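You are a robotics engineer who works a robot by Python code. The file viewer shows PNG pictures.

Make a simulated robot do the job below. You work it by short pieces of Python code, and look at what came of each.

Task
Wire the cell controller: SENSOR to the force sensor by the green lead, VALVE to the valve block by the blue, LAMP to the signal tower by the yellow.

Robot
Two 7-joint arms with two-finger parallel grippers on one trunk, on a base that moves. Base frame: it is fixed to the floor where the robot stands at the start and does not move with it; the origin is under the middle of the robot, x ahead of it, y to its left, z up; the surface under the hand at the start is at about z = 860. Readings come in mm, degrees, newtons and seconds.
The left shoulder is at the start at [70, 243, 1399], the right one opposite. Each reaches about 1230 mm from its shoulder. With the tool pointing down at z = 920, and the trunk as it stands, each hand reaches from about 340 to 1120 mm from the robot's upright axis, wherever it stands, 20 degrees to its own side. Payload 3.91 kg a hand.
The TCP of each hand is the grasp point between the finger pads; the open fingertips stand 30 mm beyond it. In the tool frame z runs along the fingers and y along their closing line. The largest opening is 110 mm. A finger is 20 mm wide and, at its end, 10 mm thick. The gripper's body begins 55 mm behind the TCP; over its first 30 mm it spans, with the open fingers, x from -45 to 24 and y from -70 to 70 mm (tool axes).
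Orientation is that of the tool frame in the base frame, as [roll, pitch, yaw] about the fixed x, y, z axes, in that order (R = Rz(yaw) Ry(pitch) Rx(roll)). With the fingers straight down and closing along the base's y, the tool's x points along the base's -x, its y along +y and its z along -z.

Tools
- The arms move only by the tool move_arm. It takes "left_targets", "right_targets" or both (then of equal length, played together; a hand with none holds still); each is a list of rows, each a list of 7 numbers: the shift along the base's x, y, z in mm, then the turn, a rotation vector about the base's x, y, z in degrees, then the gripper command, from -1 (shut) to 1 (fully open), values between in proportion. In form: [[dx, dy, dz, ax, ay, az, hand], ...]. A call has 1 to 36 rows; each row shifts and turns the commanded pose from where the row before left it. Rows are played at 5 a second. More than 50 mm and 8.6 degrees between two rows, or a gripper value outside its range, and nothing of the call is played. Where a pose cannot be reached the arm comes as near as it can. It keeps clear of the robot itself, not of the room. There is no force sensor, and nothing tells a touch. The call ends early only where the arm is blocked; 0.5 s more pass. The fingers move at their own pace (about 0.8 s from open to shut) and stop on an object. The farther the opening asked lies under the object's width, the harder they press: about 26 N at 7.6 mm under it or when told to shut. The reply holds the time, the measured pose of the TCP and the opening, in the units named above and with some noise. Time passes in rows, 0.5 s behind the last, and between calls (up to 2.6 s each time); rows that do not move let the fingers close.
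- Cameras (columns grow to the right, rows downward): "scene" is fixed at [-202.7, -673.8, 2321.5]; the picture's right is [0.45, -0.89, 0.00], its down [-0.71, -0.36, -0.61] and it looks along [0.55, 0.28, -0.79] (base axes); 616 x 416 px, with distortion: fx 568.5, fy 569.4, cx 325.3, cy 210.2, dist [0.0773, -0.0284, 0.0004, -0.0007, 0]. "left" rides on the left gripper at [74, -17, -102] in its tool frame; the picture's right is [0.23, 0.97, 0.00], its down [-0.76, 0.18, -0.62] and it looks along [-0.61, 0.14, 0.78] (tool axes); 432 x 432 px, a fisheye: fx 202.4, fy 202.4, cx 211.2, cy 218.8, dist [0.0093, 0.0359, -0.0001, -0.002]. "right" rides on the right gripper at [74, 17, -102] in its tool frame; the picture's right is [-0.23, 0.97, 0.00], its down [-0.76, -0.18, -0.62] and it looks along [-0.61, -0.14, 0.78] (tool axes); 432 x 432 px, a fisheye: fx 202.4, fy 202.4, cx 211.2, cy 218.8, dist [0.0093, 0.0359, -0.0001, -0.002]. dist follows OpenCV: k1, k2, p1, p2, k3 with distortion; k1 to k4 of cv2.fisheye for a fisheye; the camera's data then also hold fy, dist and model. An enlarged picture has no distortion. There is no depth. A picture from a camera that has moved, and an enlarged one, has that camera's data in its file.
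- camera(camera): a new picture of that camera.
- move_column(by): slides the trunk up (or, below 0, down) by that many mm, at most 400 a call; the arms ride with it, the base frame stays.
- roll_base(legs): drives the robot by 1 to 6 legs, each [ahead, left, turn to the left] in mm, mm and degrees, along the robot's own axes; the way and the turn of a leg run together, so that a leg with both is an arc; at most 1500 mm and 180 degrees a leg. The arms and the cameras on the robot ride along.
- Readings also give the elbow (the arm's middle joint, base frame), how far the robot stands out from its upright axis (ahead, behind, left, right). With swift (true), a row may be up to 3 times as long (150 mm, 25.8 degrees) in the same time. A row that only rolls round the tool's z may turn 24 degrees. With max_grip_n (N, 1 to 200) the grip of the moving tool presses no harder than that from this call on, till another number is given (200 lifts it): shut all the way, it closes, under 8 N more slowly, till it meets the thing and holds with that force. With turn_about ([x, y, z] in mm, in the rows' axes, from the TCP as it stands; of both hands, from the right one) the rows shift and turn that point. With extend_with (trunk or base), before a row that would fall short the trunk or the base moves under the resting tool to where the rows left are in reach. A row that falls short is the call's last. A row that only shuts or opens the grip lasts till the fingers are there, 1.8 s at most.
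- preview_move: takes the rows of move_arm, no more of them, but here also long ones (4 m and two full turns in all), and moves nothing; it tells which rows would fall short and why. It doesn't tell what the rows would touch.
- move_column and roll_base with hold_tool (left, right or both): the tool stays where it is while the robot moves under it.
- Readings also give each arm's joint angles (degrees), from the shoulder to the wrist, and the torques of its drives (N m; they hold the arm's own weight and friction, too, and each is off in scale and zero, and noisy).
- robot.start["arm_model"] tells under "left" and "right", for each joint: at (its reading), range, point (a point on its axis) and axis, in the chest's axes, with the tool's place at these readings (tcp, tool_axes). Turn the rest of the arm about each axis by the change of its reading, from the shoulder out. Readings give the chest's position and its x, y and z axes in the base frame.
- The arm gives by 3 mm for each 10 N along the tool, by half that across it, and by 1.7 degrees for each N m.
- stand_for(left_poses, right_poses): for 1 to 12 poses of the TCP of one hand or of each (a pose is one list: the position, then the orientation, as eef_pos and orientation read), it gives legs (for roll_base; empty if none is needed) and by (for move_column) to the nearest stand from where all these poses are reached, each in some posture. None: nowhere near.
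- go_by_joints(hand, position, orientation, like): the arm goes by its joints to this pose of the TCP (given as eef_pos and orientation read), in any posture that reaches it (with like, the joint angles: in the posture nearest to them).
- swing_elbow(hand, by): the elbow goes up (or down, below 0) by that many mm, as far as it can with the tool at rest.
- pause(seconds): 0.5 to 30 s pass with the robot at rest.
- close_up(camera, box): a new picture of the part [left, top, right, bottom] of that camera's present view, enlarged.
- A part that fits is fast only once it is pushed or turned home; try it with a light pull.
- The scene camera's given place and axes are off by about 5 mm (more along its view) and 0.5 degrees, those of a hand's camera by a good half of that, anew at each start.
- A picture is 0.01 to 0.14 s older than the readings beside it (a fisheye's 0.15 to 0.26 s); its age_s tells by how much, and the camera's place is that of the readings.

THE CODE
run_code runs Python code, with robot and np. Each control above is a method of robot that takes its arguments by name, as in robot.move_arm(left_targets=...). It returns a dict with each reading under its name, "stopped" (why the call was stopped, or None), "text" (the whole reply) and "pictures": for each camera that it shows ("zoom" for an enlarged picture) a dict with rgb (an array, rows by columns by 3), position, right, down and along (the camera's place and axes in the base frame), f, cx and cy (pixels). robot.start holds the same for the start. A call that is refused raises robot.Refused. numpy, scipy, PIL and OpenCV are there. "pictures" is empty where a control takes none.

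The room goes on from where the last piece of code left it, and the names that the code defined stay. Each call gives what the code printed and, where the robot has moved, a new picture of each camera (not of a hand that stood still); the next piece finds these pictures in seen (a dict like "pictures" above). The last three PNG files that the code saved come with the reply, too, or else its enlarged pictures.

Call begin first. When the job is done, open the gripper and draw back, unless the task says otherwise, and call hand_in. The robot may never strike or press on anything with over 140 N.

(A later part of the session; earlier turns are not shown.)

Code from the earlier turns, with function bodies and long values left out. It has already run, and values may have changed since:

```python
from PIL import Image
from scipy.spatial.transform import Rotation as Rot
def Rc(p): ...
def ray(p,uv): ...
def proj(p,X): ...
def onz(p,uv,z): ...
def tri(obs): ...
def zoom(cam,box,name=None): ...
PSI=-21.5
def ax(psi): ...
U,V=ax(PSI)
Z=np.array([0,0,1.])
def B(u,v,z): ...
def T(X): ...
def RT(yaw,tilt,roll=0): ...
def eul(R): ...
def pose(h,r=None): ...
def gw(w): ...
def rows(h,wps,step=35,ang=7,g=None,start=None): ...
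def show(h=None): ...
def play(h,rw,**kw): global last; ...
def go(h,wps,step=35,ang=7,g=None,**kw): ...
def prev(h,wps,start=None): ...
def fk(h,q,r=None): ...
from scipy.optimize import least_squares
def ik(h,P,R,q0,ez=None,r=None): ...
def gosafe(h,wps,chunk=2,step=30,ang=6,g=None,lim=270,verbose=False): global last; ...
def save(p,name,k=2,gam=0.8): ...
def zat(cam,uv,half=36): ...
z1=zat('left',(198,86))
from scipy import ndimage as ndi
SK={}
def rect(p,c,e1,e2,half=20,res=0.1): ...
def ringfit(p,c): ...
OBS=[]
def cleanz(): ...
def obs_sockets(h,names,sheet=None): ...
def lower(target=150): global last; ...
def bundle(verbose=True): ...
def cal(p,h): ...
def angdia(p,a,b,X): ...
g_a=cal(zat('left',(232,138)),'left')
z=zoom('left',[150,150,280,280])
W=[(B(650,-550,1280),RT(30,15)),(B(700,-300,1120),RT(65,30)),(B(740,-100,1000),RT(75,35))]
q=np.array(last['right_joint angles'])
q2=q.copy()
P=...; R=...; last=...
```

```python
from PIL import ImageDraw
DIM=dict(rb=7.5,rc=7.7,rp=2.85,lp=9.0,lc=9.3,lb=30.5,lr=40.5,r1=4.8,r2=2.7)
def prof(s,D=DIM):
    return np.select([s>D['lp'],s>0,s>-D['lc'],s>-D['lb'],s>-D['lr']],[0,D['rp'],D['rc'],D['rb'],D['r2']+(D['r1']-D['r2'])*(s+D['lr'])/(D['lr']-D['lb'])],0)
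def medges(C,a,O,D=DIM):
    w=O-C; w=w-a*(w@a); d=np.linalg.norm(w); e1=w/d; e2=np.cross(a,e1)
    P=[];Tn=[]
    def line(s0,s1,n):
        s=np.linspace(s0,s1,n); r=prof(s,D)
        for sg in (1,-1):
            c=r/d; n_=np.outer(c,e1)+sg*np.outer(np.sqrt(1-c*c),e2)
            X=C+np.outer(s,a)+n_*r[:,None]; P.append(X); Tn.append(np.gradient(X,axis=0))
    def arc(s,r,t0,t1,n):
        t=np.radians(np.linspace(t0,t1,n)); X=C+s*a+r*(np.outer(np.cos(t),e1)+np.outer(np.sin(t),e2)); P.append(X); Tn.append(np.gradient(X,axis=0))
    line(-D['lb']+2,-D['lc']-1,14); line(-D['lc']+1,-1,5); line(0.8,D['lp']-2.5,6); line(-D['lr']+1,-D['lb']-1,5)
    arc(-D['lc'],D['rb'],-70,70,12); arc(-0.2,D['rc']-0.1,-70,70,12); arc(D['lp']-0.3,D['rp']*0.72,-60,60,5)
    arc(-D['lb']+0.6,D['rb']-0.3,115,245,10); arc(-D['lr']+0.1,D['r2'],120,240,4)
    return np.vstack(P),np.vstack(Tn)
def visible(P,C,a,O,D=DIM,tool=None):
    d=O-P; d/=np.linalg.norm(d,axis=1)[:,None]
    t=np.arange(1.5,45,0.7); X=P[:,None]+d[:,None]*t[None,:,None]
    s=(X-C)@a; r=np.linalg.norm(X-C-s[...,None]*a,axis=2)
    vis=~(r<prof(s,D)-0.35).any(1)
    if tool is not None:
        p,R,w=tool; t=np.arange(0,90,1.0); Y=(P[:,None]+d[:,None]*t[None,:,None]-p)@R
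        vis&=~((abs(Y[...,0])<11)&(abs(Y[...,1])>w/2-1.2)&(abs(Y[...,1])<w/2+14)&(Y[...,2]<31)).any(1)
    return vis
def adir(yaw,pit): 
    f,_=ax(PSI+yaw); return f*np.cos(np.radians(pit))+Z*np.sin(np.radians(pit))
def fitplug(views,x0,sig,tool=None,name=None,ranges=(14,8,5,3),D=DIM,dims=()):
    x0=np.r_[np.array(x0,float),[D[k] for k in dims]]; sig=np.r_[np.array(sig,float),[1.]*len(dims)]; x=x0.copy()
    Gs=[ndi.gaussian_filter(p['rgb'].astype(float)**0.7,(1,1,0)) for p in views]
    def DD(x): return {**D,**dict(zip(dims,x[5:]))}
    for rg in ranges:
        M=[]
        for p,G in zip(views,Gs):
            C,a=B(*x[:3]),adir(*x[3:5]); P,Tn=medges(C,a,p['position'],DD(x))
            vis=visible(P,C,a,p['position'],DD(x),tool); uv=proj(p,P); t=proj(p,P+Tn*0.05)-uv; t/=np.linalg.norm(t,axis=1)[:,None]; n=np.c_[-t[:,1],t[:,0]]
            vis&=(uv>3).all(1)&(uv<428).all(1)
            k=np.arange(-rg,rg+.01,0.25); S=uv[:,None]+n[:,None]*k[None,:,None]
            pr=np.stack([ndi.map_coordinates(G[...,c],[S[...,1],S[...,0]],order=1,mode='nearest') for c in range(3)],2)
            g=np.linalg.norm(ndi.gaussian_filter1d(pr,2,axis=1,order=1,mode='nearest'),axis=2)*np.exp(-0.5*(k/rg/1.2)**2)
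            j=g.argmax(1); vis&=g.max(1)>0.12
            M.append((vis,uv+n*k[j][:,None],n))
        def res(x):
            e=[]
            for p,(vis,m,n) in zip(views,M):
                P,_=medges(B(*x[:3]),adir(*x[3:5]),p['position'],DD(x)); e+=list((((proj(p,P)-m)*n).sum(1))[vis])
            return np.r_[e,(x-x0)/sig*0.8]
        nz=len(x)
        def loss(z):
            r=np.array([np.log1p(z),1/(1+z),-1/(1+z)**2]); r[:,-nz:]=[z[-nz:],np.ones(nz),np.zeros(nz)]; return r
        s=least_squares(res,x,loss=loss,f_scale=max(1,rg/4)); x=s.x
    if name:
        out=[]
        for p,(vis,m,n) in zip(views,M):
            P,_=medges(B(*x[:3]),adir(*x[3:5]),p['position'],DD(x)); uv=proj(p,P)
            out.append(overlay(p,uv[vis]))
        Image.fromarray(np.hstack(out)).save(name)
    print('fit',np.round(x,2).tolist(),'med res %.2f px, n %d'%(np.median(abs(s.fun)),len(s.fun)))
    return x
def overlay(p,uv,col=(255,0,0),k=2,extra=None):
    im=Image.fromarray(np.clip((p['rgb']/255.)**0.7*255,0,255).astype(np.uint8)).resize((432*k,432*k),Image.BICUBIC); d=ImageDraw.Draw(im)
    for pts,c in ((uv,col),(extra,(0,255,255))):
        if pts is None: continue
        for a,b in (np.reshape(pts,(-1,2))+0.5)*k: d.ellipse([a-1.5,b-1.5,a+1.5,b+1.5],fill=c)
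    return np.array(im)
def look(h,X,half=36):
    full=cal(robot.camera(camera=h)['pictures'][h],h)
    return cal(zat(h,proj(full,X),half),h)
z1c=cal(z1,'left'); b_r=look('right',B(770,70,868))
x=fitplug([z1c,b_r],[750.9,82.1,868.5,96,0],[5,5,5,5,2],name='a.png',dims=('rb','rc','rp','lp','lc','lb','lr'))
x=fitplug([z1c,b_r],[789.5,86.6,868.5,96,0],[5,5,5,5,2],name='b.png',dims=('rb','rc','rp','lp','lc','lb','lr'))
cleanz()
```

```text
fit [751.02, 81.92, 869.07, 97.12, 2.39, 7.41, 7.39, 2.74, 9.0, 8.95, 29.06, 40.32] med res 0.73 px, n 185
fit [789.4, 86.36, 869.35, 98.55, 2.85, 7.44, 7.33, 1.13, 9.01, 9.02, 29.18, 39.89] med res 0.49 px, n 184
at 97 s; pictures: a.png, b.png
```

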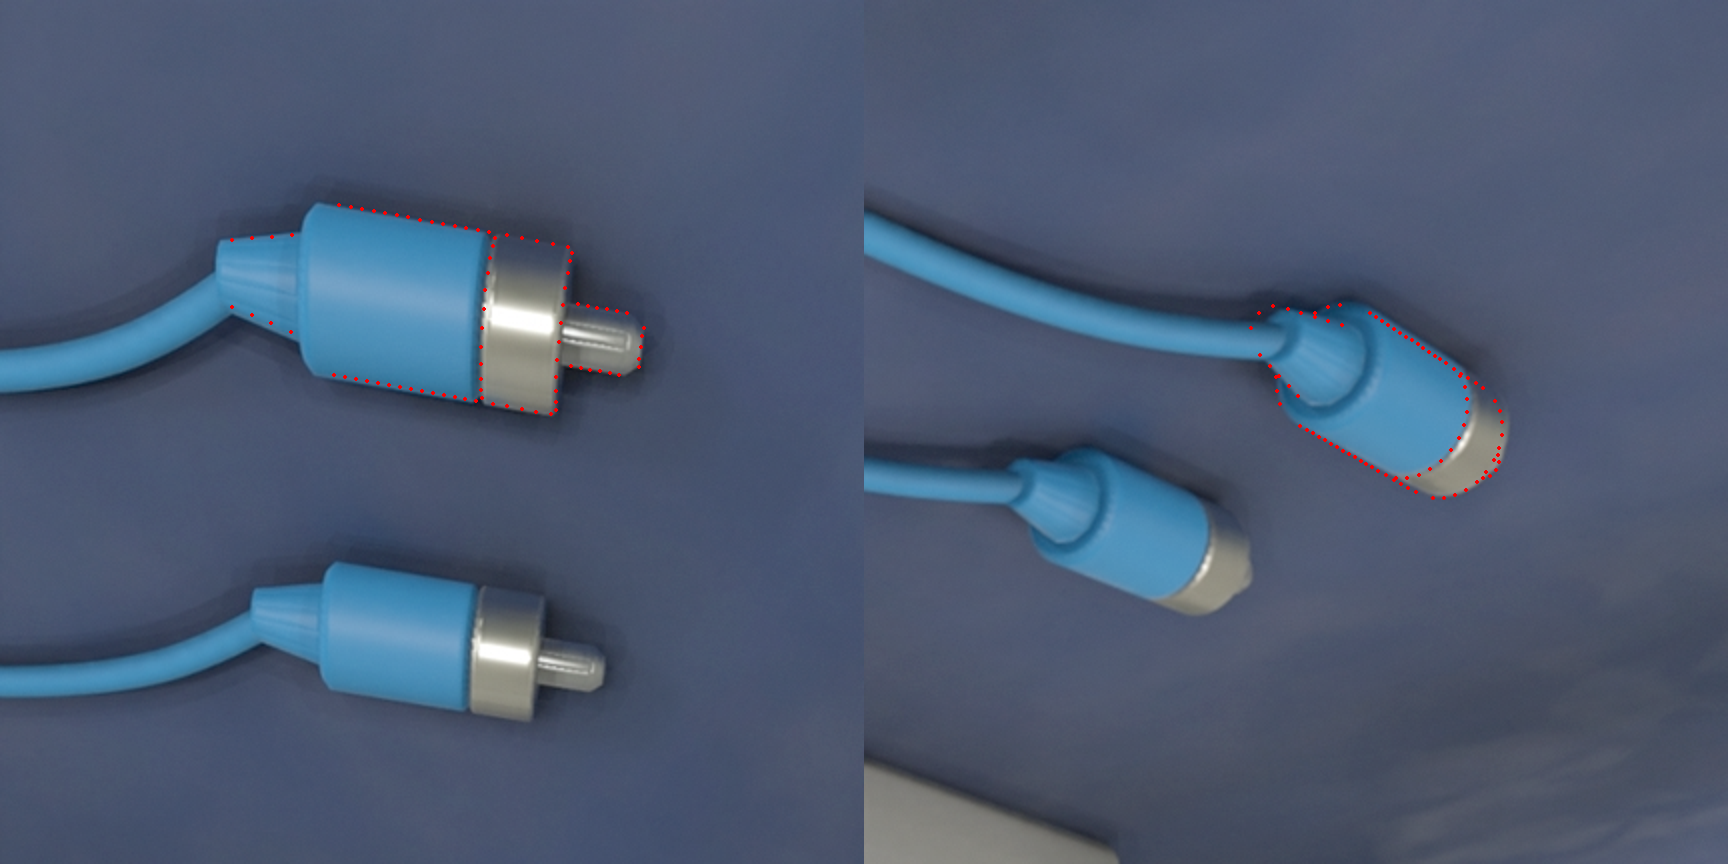

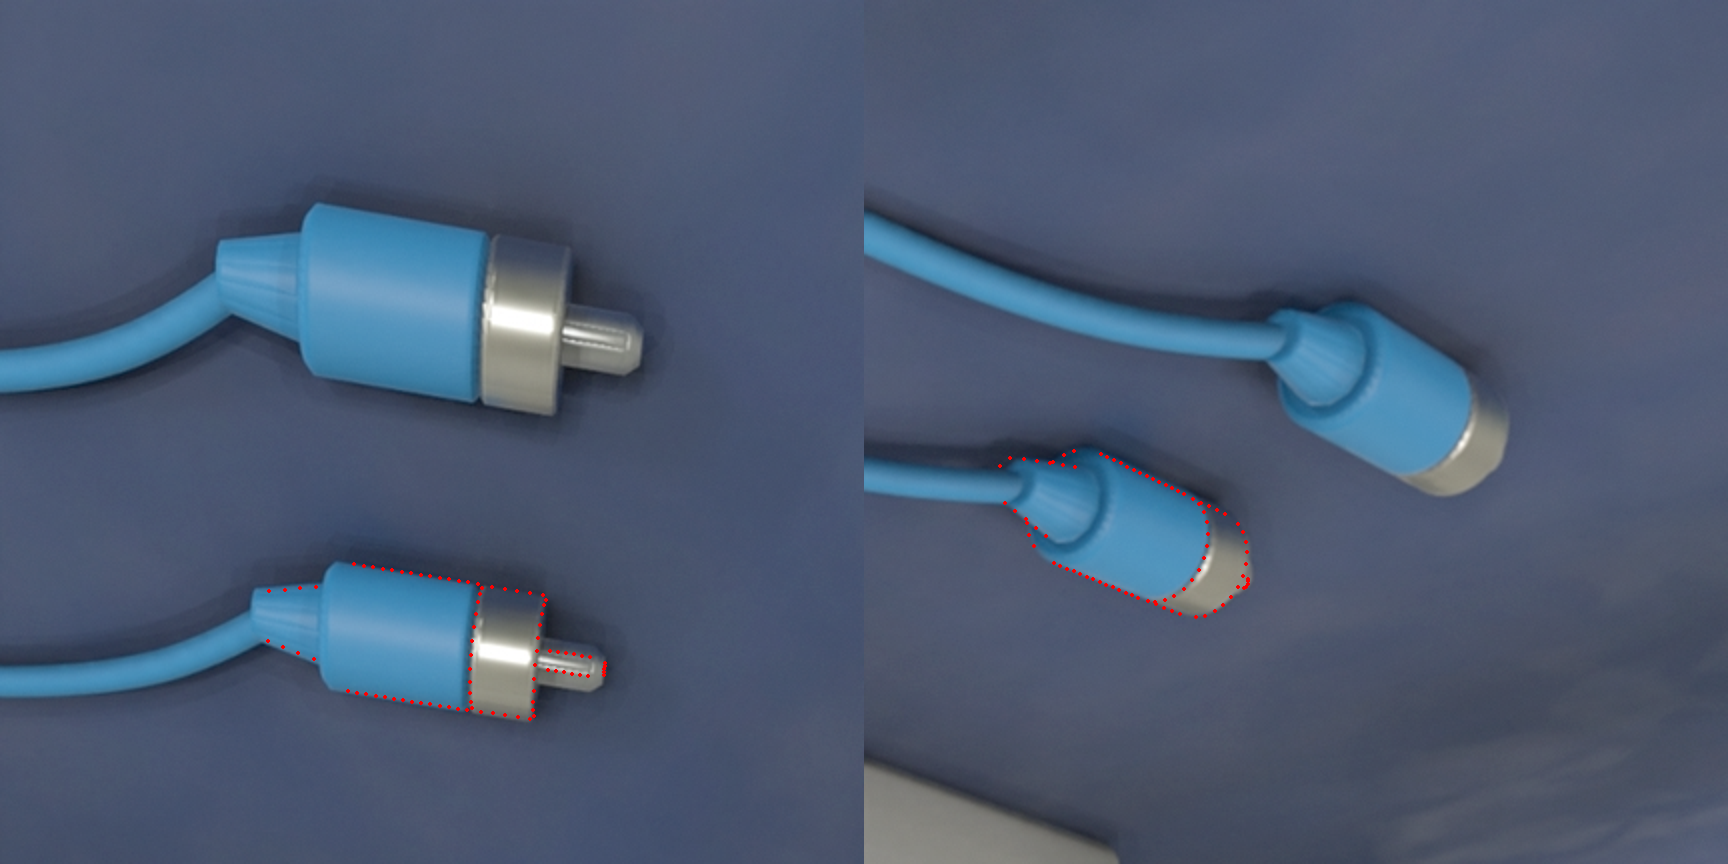

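```python
DIM.update(rb=7.45,rc=7.45,rp=2.8,lp=9.0,lc=9.0,lb=29.8,lr=40.0)
for uv in [(218,570),(575,630)]: print(T(onz(g_a,np.array(uv)/2,868.5)))
c1=T(onz(g_a,(109,285),868.5)); c2=T(onz(g_a,(287,314),868.5))
G1=fitplug([g_a],[*c1,90,0],[5,5,1,8,0.3],name='a.png')
G2=fitplug([g_a],[*c2,90,0],[5,5,1,8,0.3],name='b.png')
gosafe('left',[(B(G1[0],G1[1]-26,935),RT(G1[3],18))],g=gw(32))
D=[]
for i in range(8):
    last=robot.pause(seconds=0.5); p=robot.camera(camera='left')['pictures']['left']; P,R=pose('left')
    D.append(np.r_[T(P),last['left_orientation'],T(p['position']),(p['position']-P)@R,p['along']@R*100])
print(np.round(np.array(D),2).tolist())
print(np.round(np.array(D).std(0),2).tolist())
cleanz()
```

```text
[648.8 285.7 868.5]
[607.2 282.6 868.5]
fit [649.39, 284.25, 869.09, 94.7, 0.1] med res 0.24 px, n 93
fit [608.64, 280.83, 869.56, 94.6, 0.06] med res 0.25 px, n 93
left uvz [649.7 257.  936.5] yaw 94.6 tilt 18.1 roll -0.2 w 31.6 q [  10.7    1.4   19.8  104.5  -20.8 -108.3   67.5] elb [205.3  37.4 946.4]
[[649.47, 256.8, 936.5, -179.8, 18.1, -106.8, 675.12, 157.6, 1010.5, 72.99, -17.78, -101.65, -60.79, 14.09, 78.14], [649.47, 256.8, 936.4, -179.8, 18.1, -106.8, 675.12, 157.6, 1010.5, 72.95, -17.78, -101.74, -60.79, 14.09, 78.14], [649.47, 256.8, 936.4, -179.8, 18.1, -106.8, 675.12, 157.6, 1010.5, 72.95, -17.78, -101.74, -60.8, 14.1, 78.14], [649.47, 256.8, 936.4, -179.8, 18.1, -106.8, 675.12, 157.6, 1010.5, 72.95, -17.78, -101.74, -60.8, 14.1, 78.14], [649.47, 256.8, 936.4, -179.8, 18.1, -106.8, 675.12, 157.6, 1010.5, 72.95, -17.78, -101.74, -60.8, 14.1, 78.14], [649.47, 256.8, 936.4, -179.8, 18.1, -106.8, 675.12, 157.6, 1010.5, 72.95, -17.78, -101.74, -60.8, 14.1, 78.14], [649.47, 256.8, 936.4, -179.8, 18.1, -106.8, 675.12, 157.6, 1010.5, 72.95, -17.78, -101.74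, -60.8, 14.1, 78.14], [649.47, 256.8, 936.4, -179.8, 18.1, -106.8, 675.12, 157.6, 1010.5, 72.95, -17.78, -101.74, -60.8, 14.1, 78.14]]
[0.0, 0.0, 0.03, 0.0, 0.0, 0.0, 0.0, 0.0, 0.0, 0.01, 0.0, 0.03, 0.0, 0.0, 0.0]
at 102 s; pictures: scene, left, a.png, b.png
```

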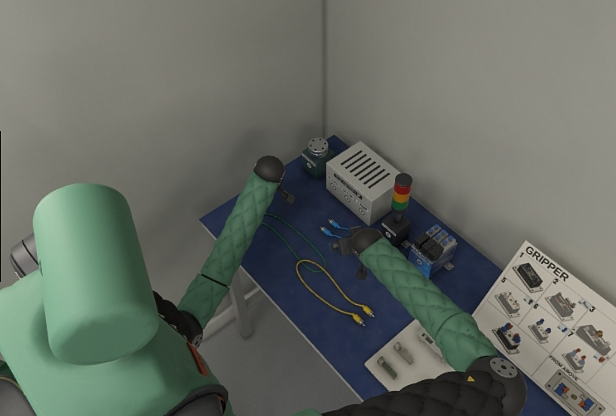

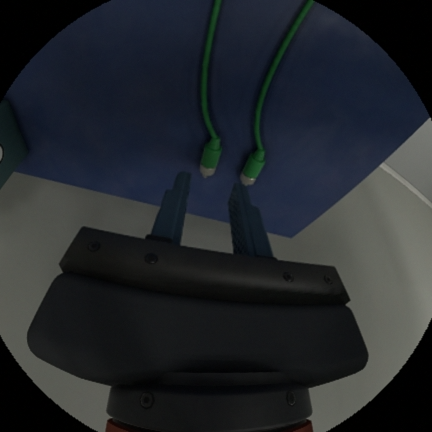

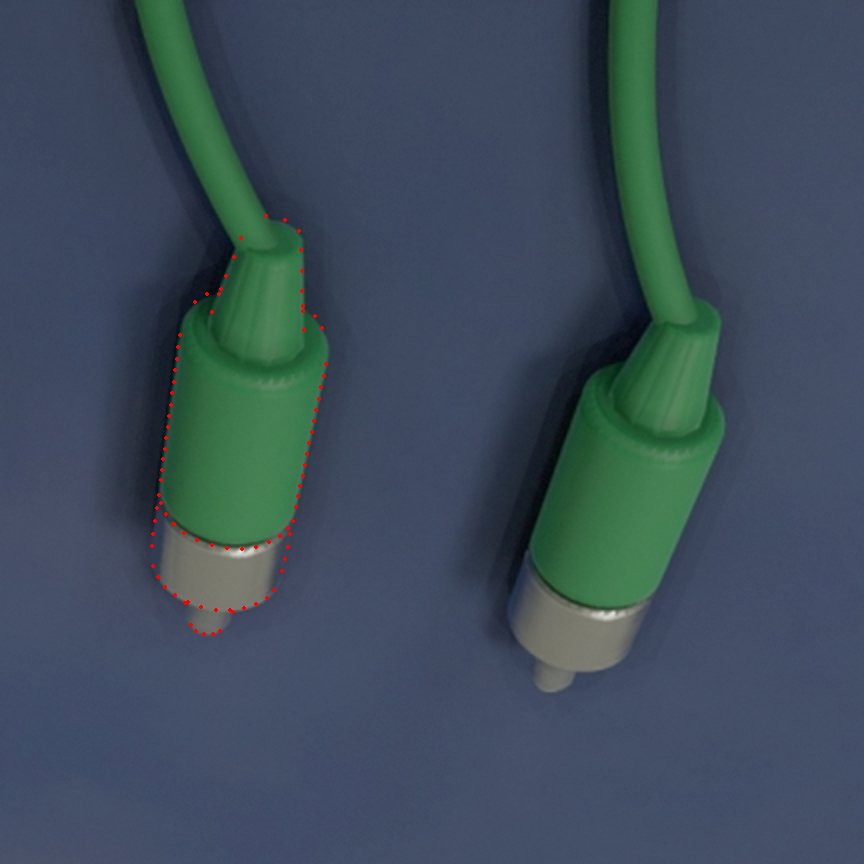

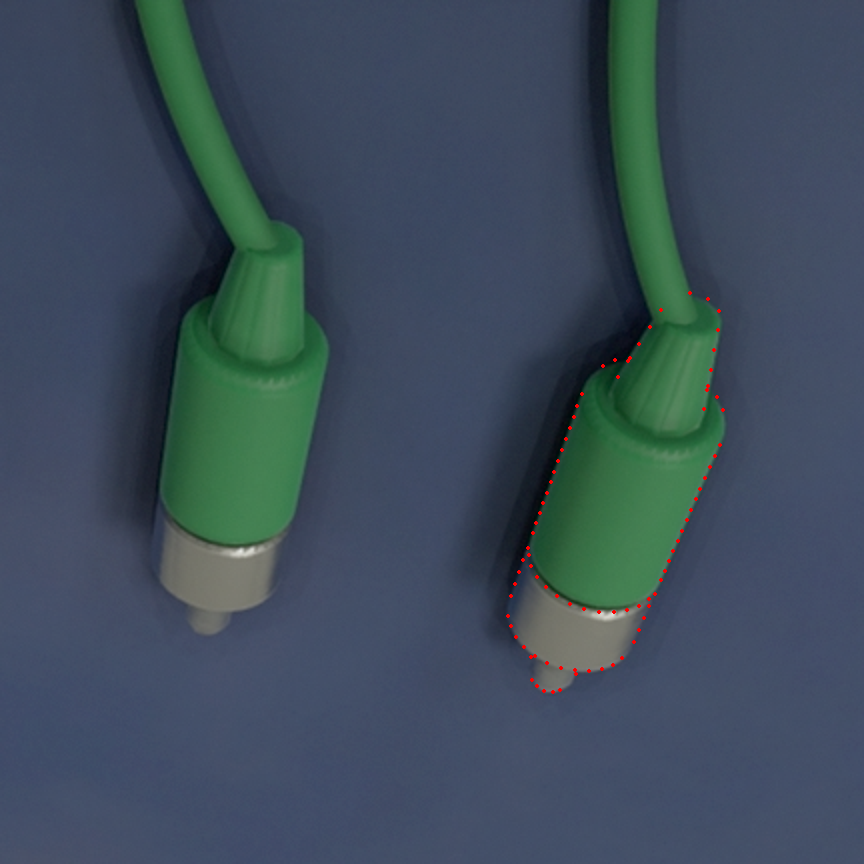

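```python
seenp=set()
for o in OBS:
    k=tuple(o['pos'])
    if k in seenp: continue
    seenp.add(k); P,R=o['tp']
    print(o['h'],np.round((o['pos']-P)@R,2).tolist(),np.round(Rot.from_matrix(R.T@o['R']).as_euler('xyz',degrees=True),2).tolist())
zf=cal(zat('left',(210,180),45),'left'); save(zf,'a.png')
P,R=pose('left')
zr=look('right',P+R[:,2]*25); save(zr,'b.png')
G1=fitplug([zf],G1,[5,5,1,8,0.3])
cleanz()
```

```text
left [74.16, -16.89, -99.17] [-38.62, -0.03, 76.87]
left [72.35, -17.92, -102.41] [-38.51, 0.06, 76.98]
left [72.42, -15.89, -102.24] [-38.49, -0.11, 76.85]
left [73.66, -18.77, -101.76] [-38.66, -0.02, 76.9]
left [73.36, -16.59, -103.17] [-38.48, -0.14, 76.88]
left [74.16, -16.68, -100.66] [-38.52, -0.03, 76.7]
left [72.75, -17.56, -100.69] [-38.6, 0.02, 76.89]
left [74.53, -15.71, -101.49] [-38.47, 0.1, 76.79]
left [72.4, -16.92, -102.38] [-38.62, -0.02, 76.73]
left [73.9, -17.03, -102.37] [-38.47, 0.11, 76.79]
right [72.57, 18.47, -101.3] [-38.66, -0.22, 103.23]
right [73.84, 16.96, -102.07] [-38.62, 0.05, 103.12]
right [73.45, 17.71, -101.75] [-38.58, 0.28, 102.92]
right [72.28, 17.99, -101.2] [-38.51, 0.08, 103.14]
right [71.39, 17.57, -102.53] [-38.5, 0.0, 103.07]
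fit [650.38, 285.48, 869.58, 94.6, 0.06] med res 0.26 px, n 92
at 102 s; pictures: a.png, b.png
```

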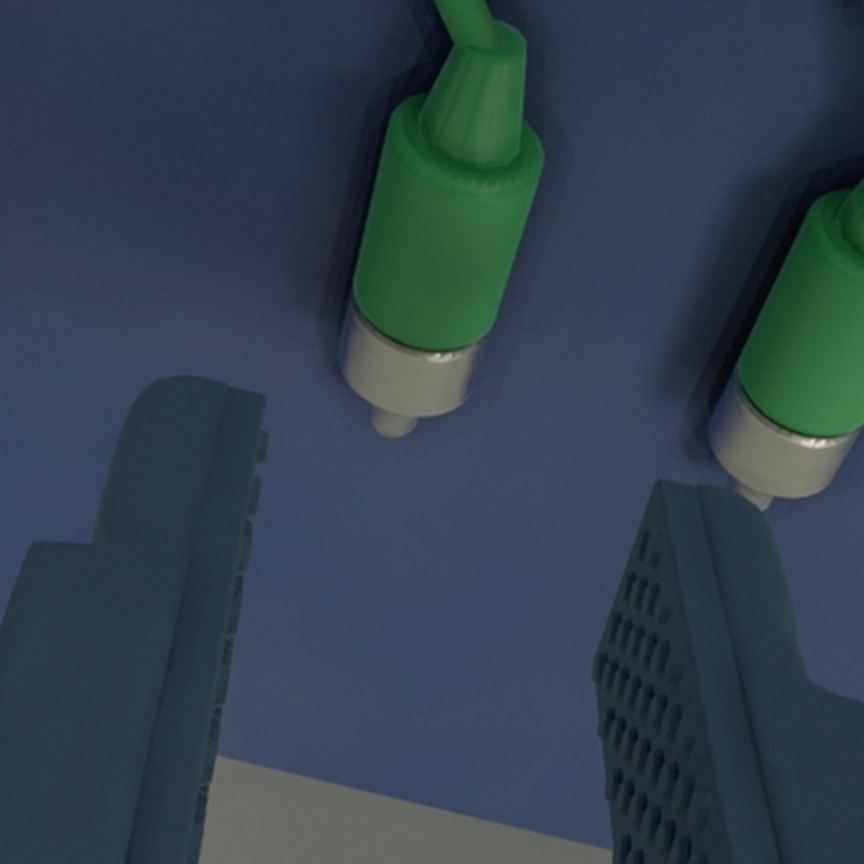

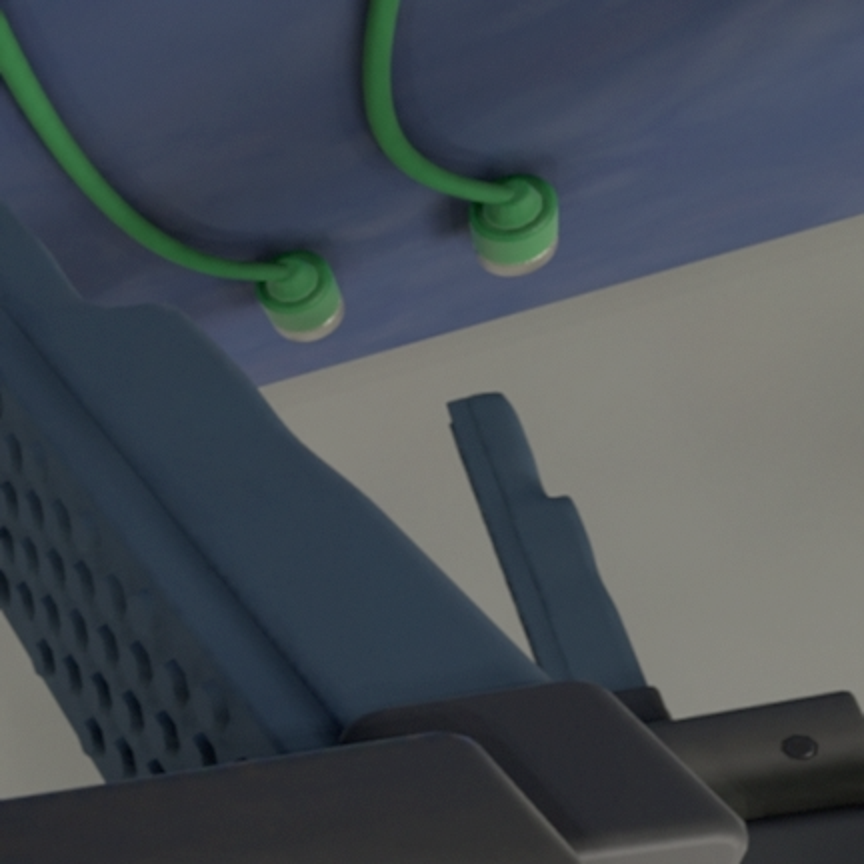

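```python
CM={'left':(np.array([73.6,-17.0,-101.7]),Rot.from_euler('xyz',[-38.55,0,76.85],degrees=True).as_matrix()),
    'right':(np.array([73.6,17.0,-101.7]),Rot.from_euler('xyz',[-38.55,0,103.15],degrees=True).as_matrix())}
def fuse(h,pos,Rcam,tp):
    t,Q=CM[h]; R1=Rcam@Q.T; P1=pos-R1@t
    R=Rot.from_matrix([R1,tp[1]]).mean().as_matrix(); P=(P1+tp[0])/2
    return P,R
for o in OBS:
    if 'fused' not in o:
        P,R=fuse(o['h'],o['pos'],o['R'],o['tp']); t,Q=CM[o['h']]
        o['pos']=P+R@t; o['R']=R@Q; o['fused']=True
bundle()
def tpose(h):
    p=robot.camera(camera=h)['pictures'][h]
    return fuse(h,p['position'],Rc(p),pose(h))
def camset(p,h,P,R):
    q=dict(p); t,Q=CM[h]; q['position']=P+R@t; q['right'],q['down'],q['along']=(R@Q).T
    return cal(q,h)
def look(h,X,half=36,tp=None):
    P,R=tp or tpose(h)
    full=camset(robot.camera(camera=h)['pictures'][h],h,P,R)
    return camset(zat(h,proj(full,X),half),h,P,R)
pt=camset(zf,'left',np.zeros(3),np.eye(3))
for uv,y in [((264,395),-16.3),((660,479),16.3),((593,676),16.3)]:
    d=ray(pt,np.array(uv)/2-0.25); o=pt['position']
    print(o+d*(y-o[1])/d[1], o+d*(30-o[2])/d[2])
```

```text
S [871.9 165.3 904.5] [0.26, 0.29, 0.56] [1.19, 0.49, 0.48, 0.61, 0.17, 0.28, 0.49, 0.64, 0.41]
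V [871.3  97.6 904.3] [0.24, 0.27, 0.56] [1.57, 0.28, 0.34, 0.49, 0.74, 0.26, 0.73, 0.45, 0.32, 0.33]
L [870.3  29.1 904.4] [0.23, 0.26, 0.57] [1.18, 0.4, 0.2, 0.79, 0.18, 0.65, 0.9, 0.29, 0.62, 0.65, 0.17, 0.4]
fs [873.2 287.5 904.8] [0.32, 0.32, 0.56] [0.94, 0.41, 0.4, 0.27, 0.71, 0.36, 0.48, 0.52, 0.2, 0.28]
tw [868.9 -87.9 904.2] [0.26, 0.23, 0.58] [1.09, 0.45, 0.23, 0.16, 0.39, 0.91, 0.64, 0.6, 0.31, 0.18]
vb [ 868.3 -218.4  903.7] [0.35, 0.25, 0.59] [0.7, 0.27, 0.13, 0.49, 0.63, 0.49, 0.75, 0.97]
left [0.49, -0.54, -5.17, -0.06, 0.03, 0.06] [0.32, 0.57, 0.24, 0.04, 0.04, 0.02]
right [-1.61, -1.8, -3.24, 0.11, -0.21, 0.04] [0.51, 0.62, 0.38, 0.07, 0.08, 0.04]
[-16.3 -16.3  83.9] [ 10.3 -16.6  30. ]
[11.7 16.3 27.1] [10.3 17.  30. ]
[-8.2 16.3 26.9] [-10.2  17.1  30. ]
at 102 s; pictures: none, as the robot has not moved
```

```python
ZP=867.5; TILT=18
def grasp_pose(x,s=-17.,dz=-3.0,tilt=None):
    R=RT(x[3],tilt or TILT); tip=B(*x[:3])+adir(x[3],0)*s+Z*dz
    return tip-30*R[:,2],R
def moveto(h,P,R,step=15,ang=4,g=None,via=(),settle=0.5):
    global last
    st=tpose(h)
    play(h,rows(h,list(via)+[(P,R)],step,ang,g,start=st))
    stp=last['stopped']
    if settle: last=robot.pause(seconds=settle)
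    show(h); return not stp
v=look('left',B(*G1[:3])-adir(G1[3],0)*15)
G1[2]=ZP
G1=fitplug([v],G1,[5,5,0.5,8,0.3])
P,R=grasp_pose(G1)
moveto('left',P+Z*12,R)
v=look('left',B(*G1[:3])-adir(G1[3],0)*15,45)
G1=fitplug([v],G1,[3,3,0.5,8,0.3],tool=(*tpose('left'),last['left_width']),name='a.png')
cleanz()
```

```text
fit [650.17, 284.55, 867.99, 94.7, 0.13] med res 0.31 px, n 92
left uvz [651.8 257.3 904. ] yaw 94.6 tilt 18.1 roll -0.2 w 31.6 q [   9.9    0.8   20.1  101.9  -20.7 -104.9   68.5] elb [195.5  28.3 944.7]
fit [650.71, 283.86, 867.54, 94.71, -0.04] med res 0.26 px, n 90
at 103 s; pictures: scene, left, a.png
```

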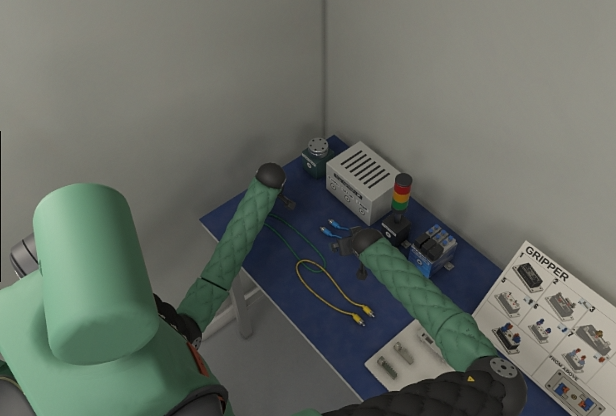

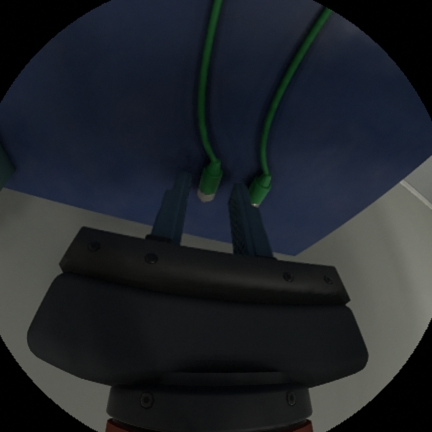

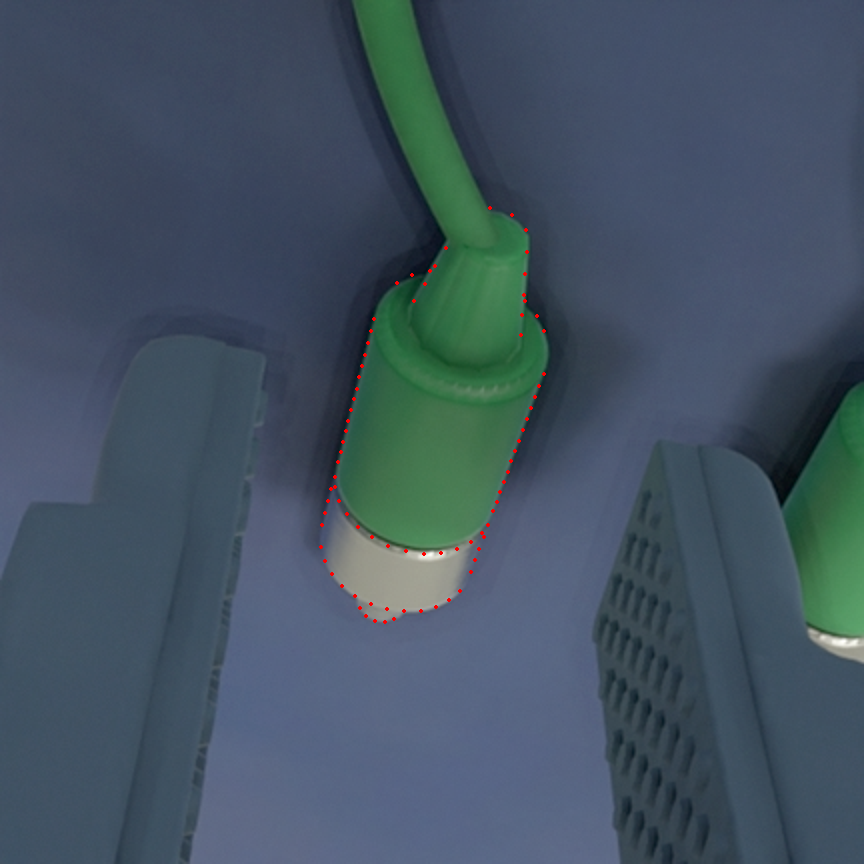

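```python
def plug_in_tool(x,tp):
    P,R=tp; return (B(*x[:3])-P)@R, adir(*x[3:5])@R
def plug_world(pt,tp):
    P,R=tp; C=T(P+R@pt[0]); a=T(R@pt[1])
    return np.r_[C,np.degrees(np.arctan2(a[1],a[0])),np.degrees(np.arcsin(a[2]))]
def setgrip(h,g,n=3,**kw):
    play(h,[[0,0,0,0,0,0,float(g)]]*n,**kw); print(h,'width',last[h+'_width'])
def measure(h,x0,sig=(2,2,2,3,3),name=None,ranges=(14,8,5,3)):
    tp=tpose(h)
    v=look(h,B(*x0[:3])-adir(*x0[3:5])*15,38,tp)
    x=fitplug([v],x0,sig,tool=(*tp,last[h+'_width']),name=name,ranges=ranges)
    pt=plug_in_tool(x,tp); print('in tool',np.round(pt[0],2).tolist(),'pitch in tool %.2f side %.2f'%(np.degrees(np.arctan2(pt[1][2],-pt[1][0])),np.degrees(np.arcsin(pt[1][1]))))
    return x,pt
P,R=grasp_pose(G1)
moveto('left',P,R,step=5)
x,pt=measure('left',G1,(2,2,1,3,0.3))
setgrip('left',gw(20),2); setgrip('left',-1,4)
x,pt=measure('left',x,(2,2,1,3,1),name='a.png')
P,R=tpose('left'); moveto('left',P+Z*40,R,step=10)
x,pt=measure('left',plug_world(pt,tpose('left')),name='b.png')
cleanz()
```

```text
left uvz [651.7 259.8 893.4] yaw 94.7 tilt 17.8 roll 0.2 w 31.6 q [   9.7    1.2   20.1  100.7  -20.  -104.3   69. ] elb [196.9  34.9 941.1]
fit [650.16, 284.39, 867.72, 94.72, 0.02] med res 0.25 px, n 89
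in tool [-16.39, -0.64, 33.0] pitch in tool 17.79 side 0.05
left width 19.5
left width 13.9
fit [650.28, 284.19, 867.15, 94.73, 0.36] med res 0.58 px, n 36
in tool [-16.67, -0.12, 32.02] pitch in tool 17.35 side -0.37
left uvz [652.1 257.8 933.7] yaw 95.1 tilt 17.7 roll 0.4 w 13.9 q [  11.     1.3   20.1  103.9  -20.8 -108.7   67.7] elb [208.3  32.8 945.7]
fit [649.82, 284.05, 908.2, 95.1, 0.4] med res 0.39 px, n 37
in tool [-17.18, 0.2, 32.73] pitch in tool 17.33 side -0.01
at 109 s; pictures: scene, left, a.png, b.png
```

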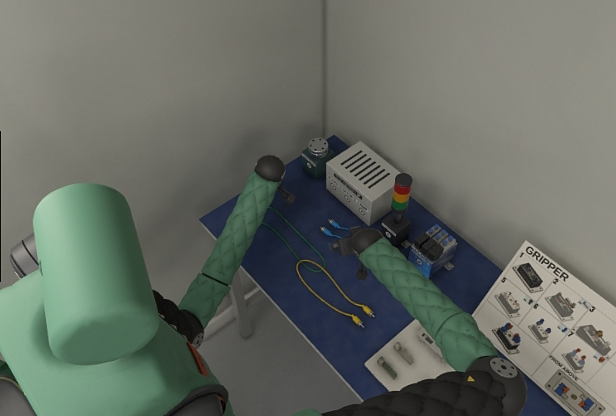

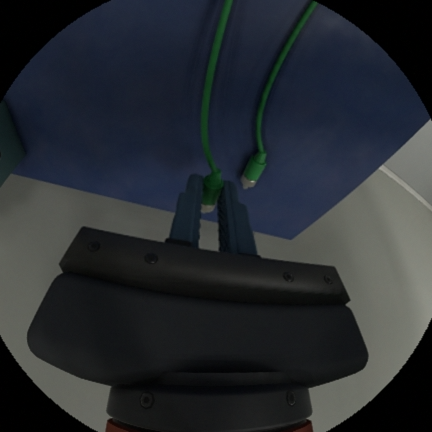

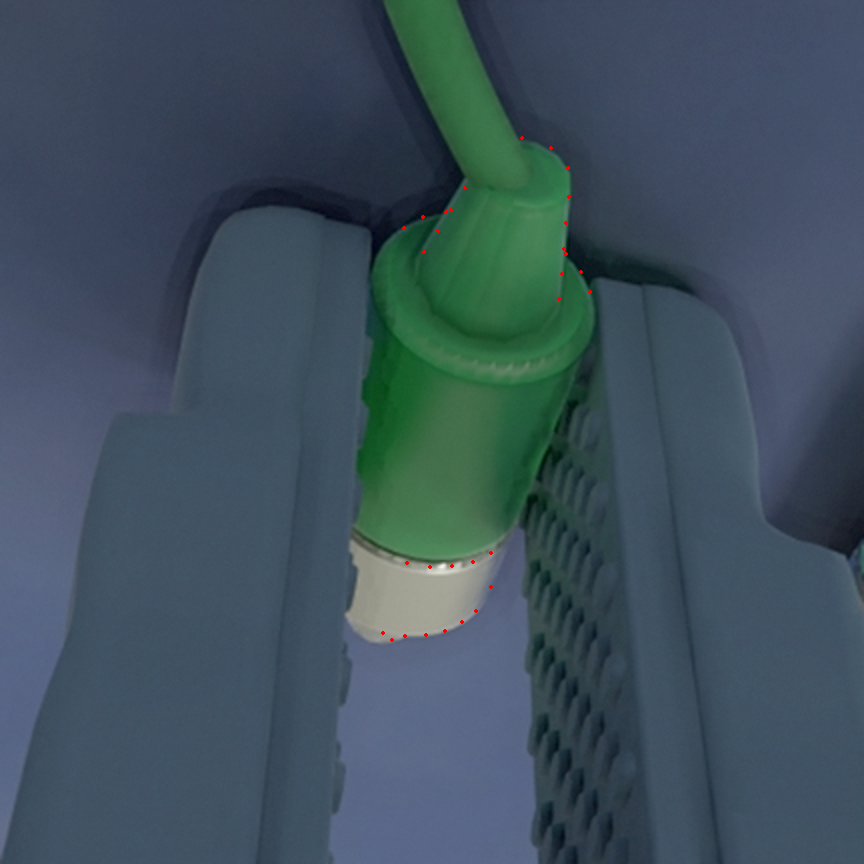

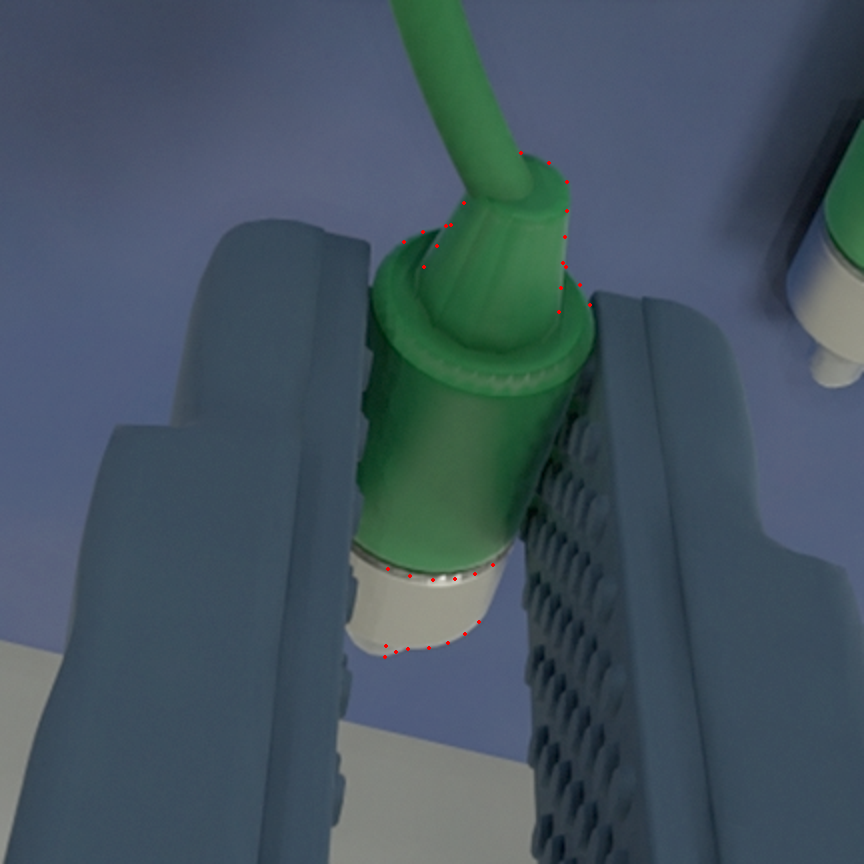

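```python
NY=-0.57; N=adir(NY,0); NL=np.cross(Z,N)
PT=(np.array([-16.7,0,32.7]),np.array([-np.cos(np.radians(17.8)),0,np.sin(np.radians(17.8))]))
def ins_pose(pt,sock,gap,off=(0,0)):
    til=np.degrees(np.arctan2(pt[1][2],-pt[1][0])); R=RT(NY,til)
    C=B(*SK[sock])-N*gap+NL*off[0]+Z*off[1]
    return C-R@pt[0],R
P,R=ins_pose(PT,'S',32)
gosafe('left',[(B(740,225,950),RT(45,18)),(P-N*20+Z*5,R)],step=20,ang=6)
print(lower(170))
moveto('left',P,R,step=10)
gosafe('right',[(B(765,0,942),RT(78,38))],step=20)
last=robot.pause(seconds=0.6)
x=plug_world(PT,tpose('left')); print(x)
vl=look('left',B(*x[:3]),38); vr=look('right',B(*x[:3]))
save(vl,'a.png'); save(vr,'b.png'); cleanz()
```

```text
left uvz [794.3 168.5 935.3] yaw -0.8 tilt 17.7 roll -0.2 w 13.9 q [ 15.5  17.6  -0.1  95.1  17.8 -92.1   1.3] elb [243.3 174.2 980.3]
[243.3 174.2 980.3]
left uvz [814.4 164.7 929.1] yaw -0.8 tilt 17.7 roll -0.2 w 13.9 q [ 17.5  17.1  -0.9  92.   17.3 -90.9   1.2] elb [263.9 167.2 987.3]
right uvz [767.3   0.  942.1] yaw 77.8 tilt 37.7 roll 0.1 w 109.7 q [  70.9   11.9 -104.6   81.    76.9  -31.7   -6. ] elb [ 569.1 -554.7 1285.7]
[840.6 164.1 903.7  -0.7  -0.1]
at 121 s; pictures: scene, right, left, a.png, b.png
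```

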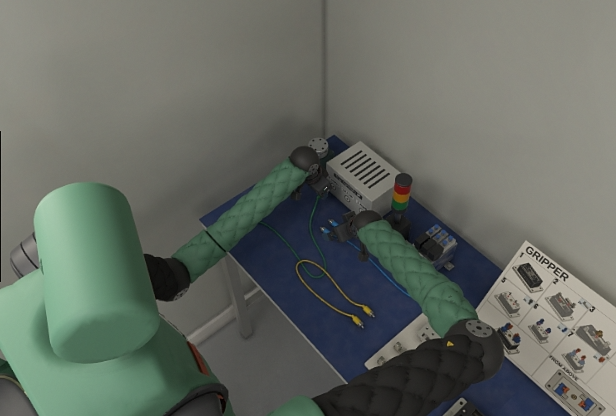

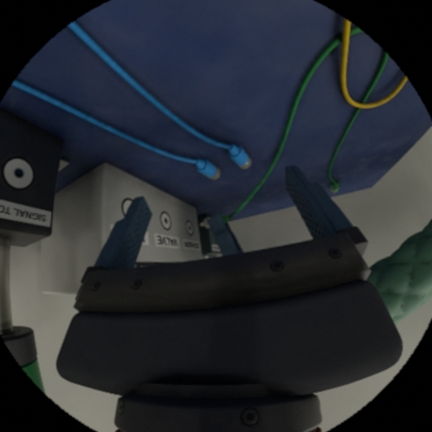

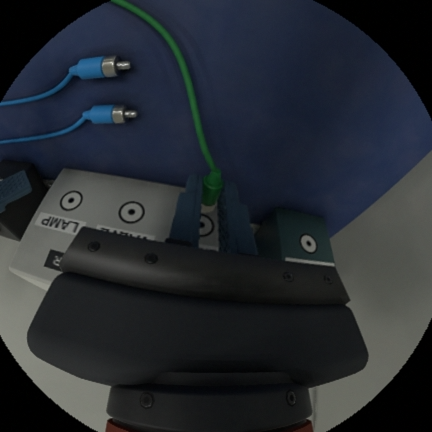

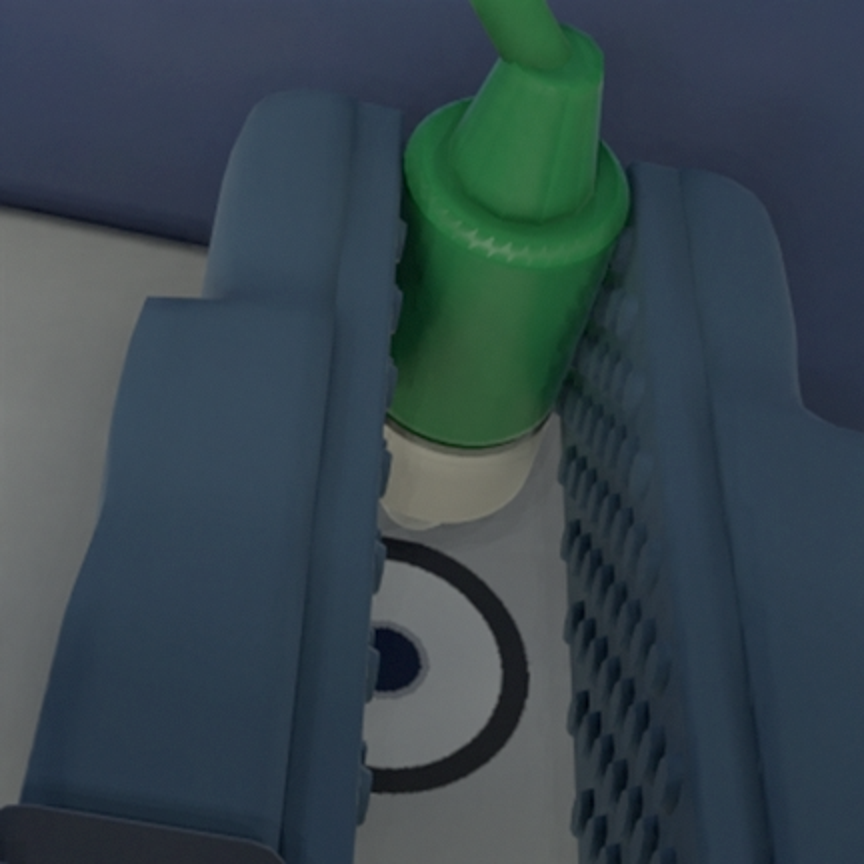

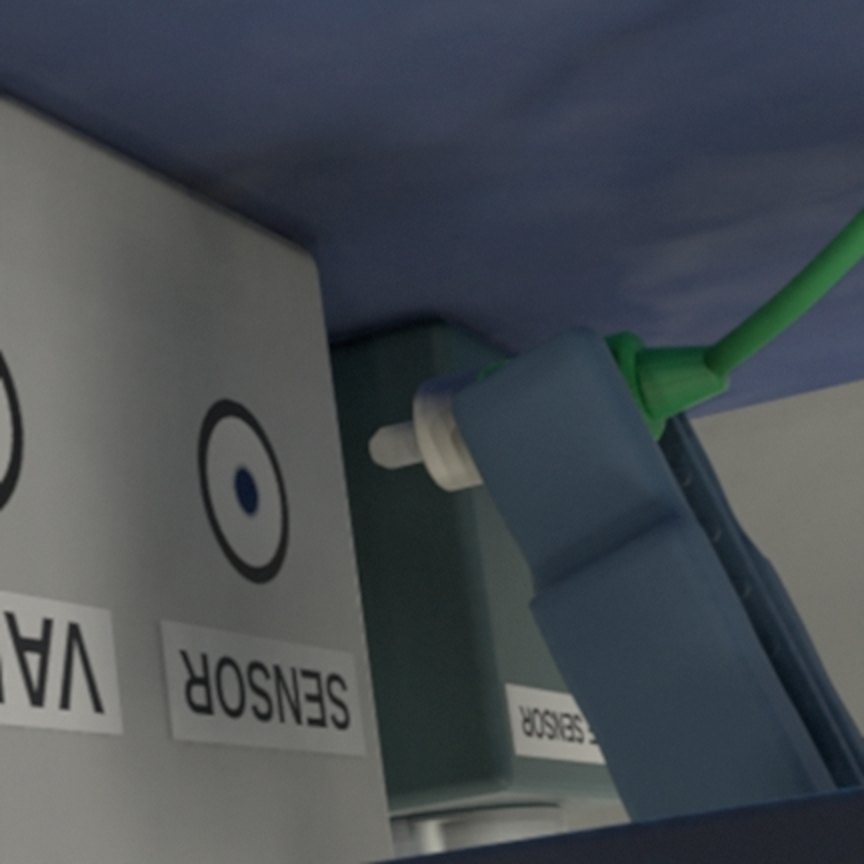

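```python
RR=10.4
def ringpart(p,c,rg=2.5):
    im,g=rect(p,c,-V,-Z,20,0.1); G=ndi.gaussian_filter(im.astype(float).mean(2),1.5); cx=cy=200.
    th=np.linspace(0,2*np.pi,120,endpoint=False)
    for w in (rg*10,8,5):
        rs=np.arange(RR*10-w,RR*10+w,0.25)
        def samp(rs): return ndi.map_coordinates(G,[cy+np.sin(th)[:,None]*rs,cx+np.cos(th)[:,None]*rs],order=1)
        d=ndi.gaussian_filter1d(samp(rs[None]),4,axis=1,order=1,mode='nearest'); re=rs[d.argmin(1)]
        ins=samp(re[:,None]-8)[:,0]; out=samp(re[:,None]+11)[:,0]
        ok=(out<0.55*ins)&(ins>0.7*np.percentile(ins,85))
        if ok.sum()<12: return None,0,0
        P=np.c_[cx+re*np.cos(th),cy+re*np.sin(th)][ok]
        s=least_squares(lambda x:np.hypot(*(P-x[:2]).T)-RR*10,[cx,cy],loss='cauchy',f_scale=1.5); cx,cy=s.x
    return c+(cx*.1-20)*(-V)+(cy*.1-20)*(-Z),int(ok.sum()),float(np.median(abs(s.fun))*.1)
def tie(p,sock,verbose=True):
    c=B(*SK[sock]); X,n,e=ringpart(p,c,3.5)
    if X is None: print('no ring'); return p
    d=X-p['position']; d/=np.linalg.norm(d); sh=(c-X); sh=sh-d*(sh@d)
    q=dict(p); q['position']=p['position']+sh
    if verbose: print('tie shift',np.round(T(sh),2).tolist(),n,round(e,2))
    return q
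def align(h,sock,pt,name='a.png',side=True,sig=(1.5,1.5,1.5,1.5,3)):
    o='right' if h=='left' else 'left'
    tp=tpose(h); x0=plug_world(pt,tp); c=B(*SK[sock])
    vl=tie(look(h,(B(*x0[:3])-N*25+c)/2,40,tp),sock); views=[vl]
    if side: views.append(tie(look(o,(B(*x0[:3])-N*25+c)/2),sock))
    sh=vl['position']-camset(vl,h,*tp)['position']; tp=(tp[0]+sh,tp[1]); x0=plug_world(pt,tp)
    x=fitplug(views,x0,sig,tool=(*tp,last[h+'_width']),ranges=(10,6,4,3))
    C=B(*x[:3]); a=adir(*x[3:5]); tip=C+a*9-c
    ptn=plug_in_tool(x,tp)
    print('tip: gap %.2f left %.2f up %.2f | yaw %.2f pitch %.2f'%(-tip@N,tip@NL,tip[2],x[3]-NY,x[4]),'| in tool',np.round(ptn[0],2).tolist(),'%.1f'%np.degrees(np.arctan2(ptn[1][2],-ptn[1][0])))
    out=[]
    for p in views:
        P,_=medges(C,a,p['position']); vis=visible(P,C,a,p['position'],tool=(*tp,last[h+'_width']))
        t=np.linspace(0,2*np.pi,24,endpoint=False)
        ex=np.vstack([c+RR*(np.outer(np.cos(t),NL)+np.outer(np.sin(t),Z)),C+a*((c-C)@N)/(a@N)])
        out.append(overlay(p,proj(p,P[vis]),extra=proj(p,ex)))
    Image.fromarray(np.hstack(out)).save(name); cleanz()
    return x,ptn,np.array([-tip@N,tip@NL,tip[2]])
x,ptn,e=align('left','S',PT)
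```

```text
tie shift [0.12, -0.43, 0.12] 62 0.03
tie shift [0.62, -0.52, -0.81] 120 0.13
fit [841.89, 163.9, 903.59, -0.85, 0.65] med res 0.29 px, n 81
tip: gap 20.98 left -1.77 up -0.84 | yaw -0.28 pitch 0.65 | in tool [-17.71, 0.28, 33.26] 17.1
at 121 s; pictures: a.png
```

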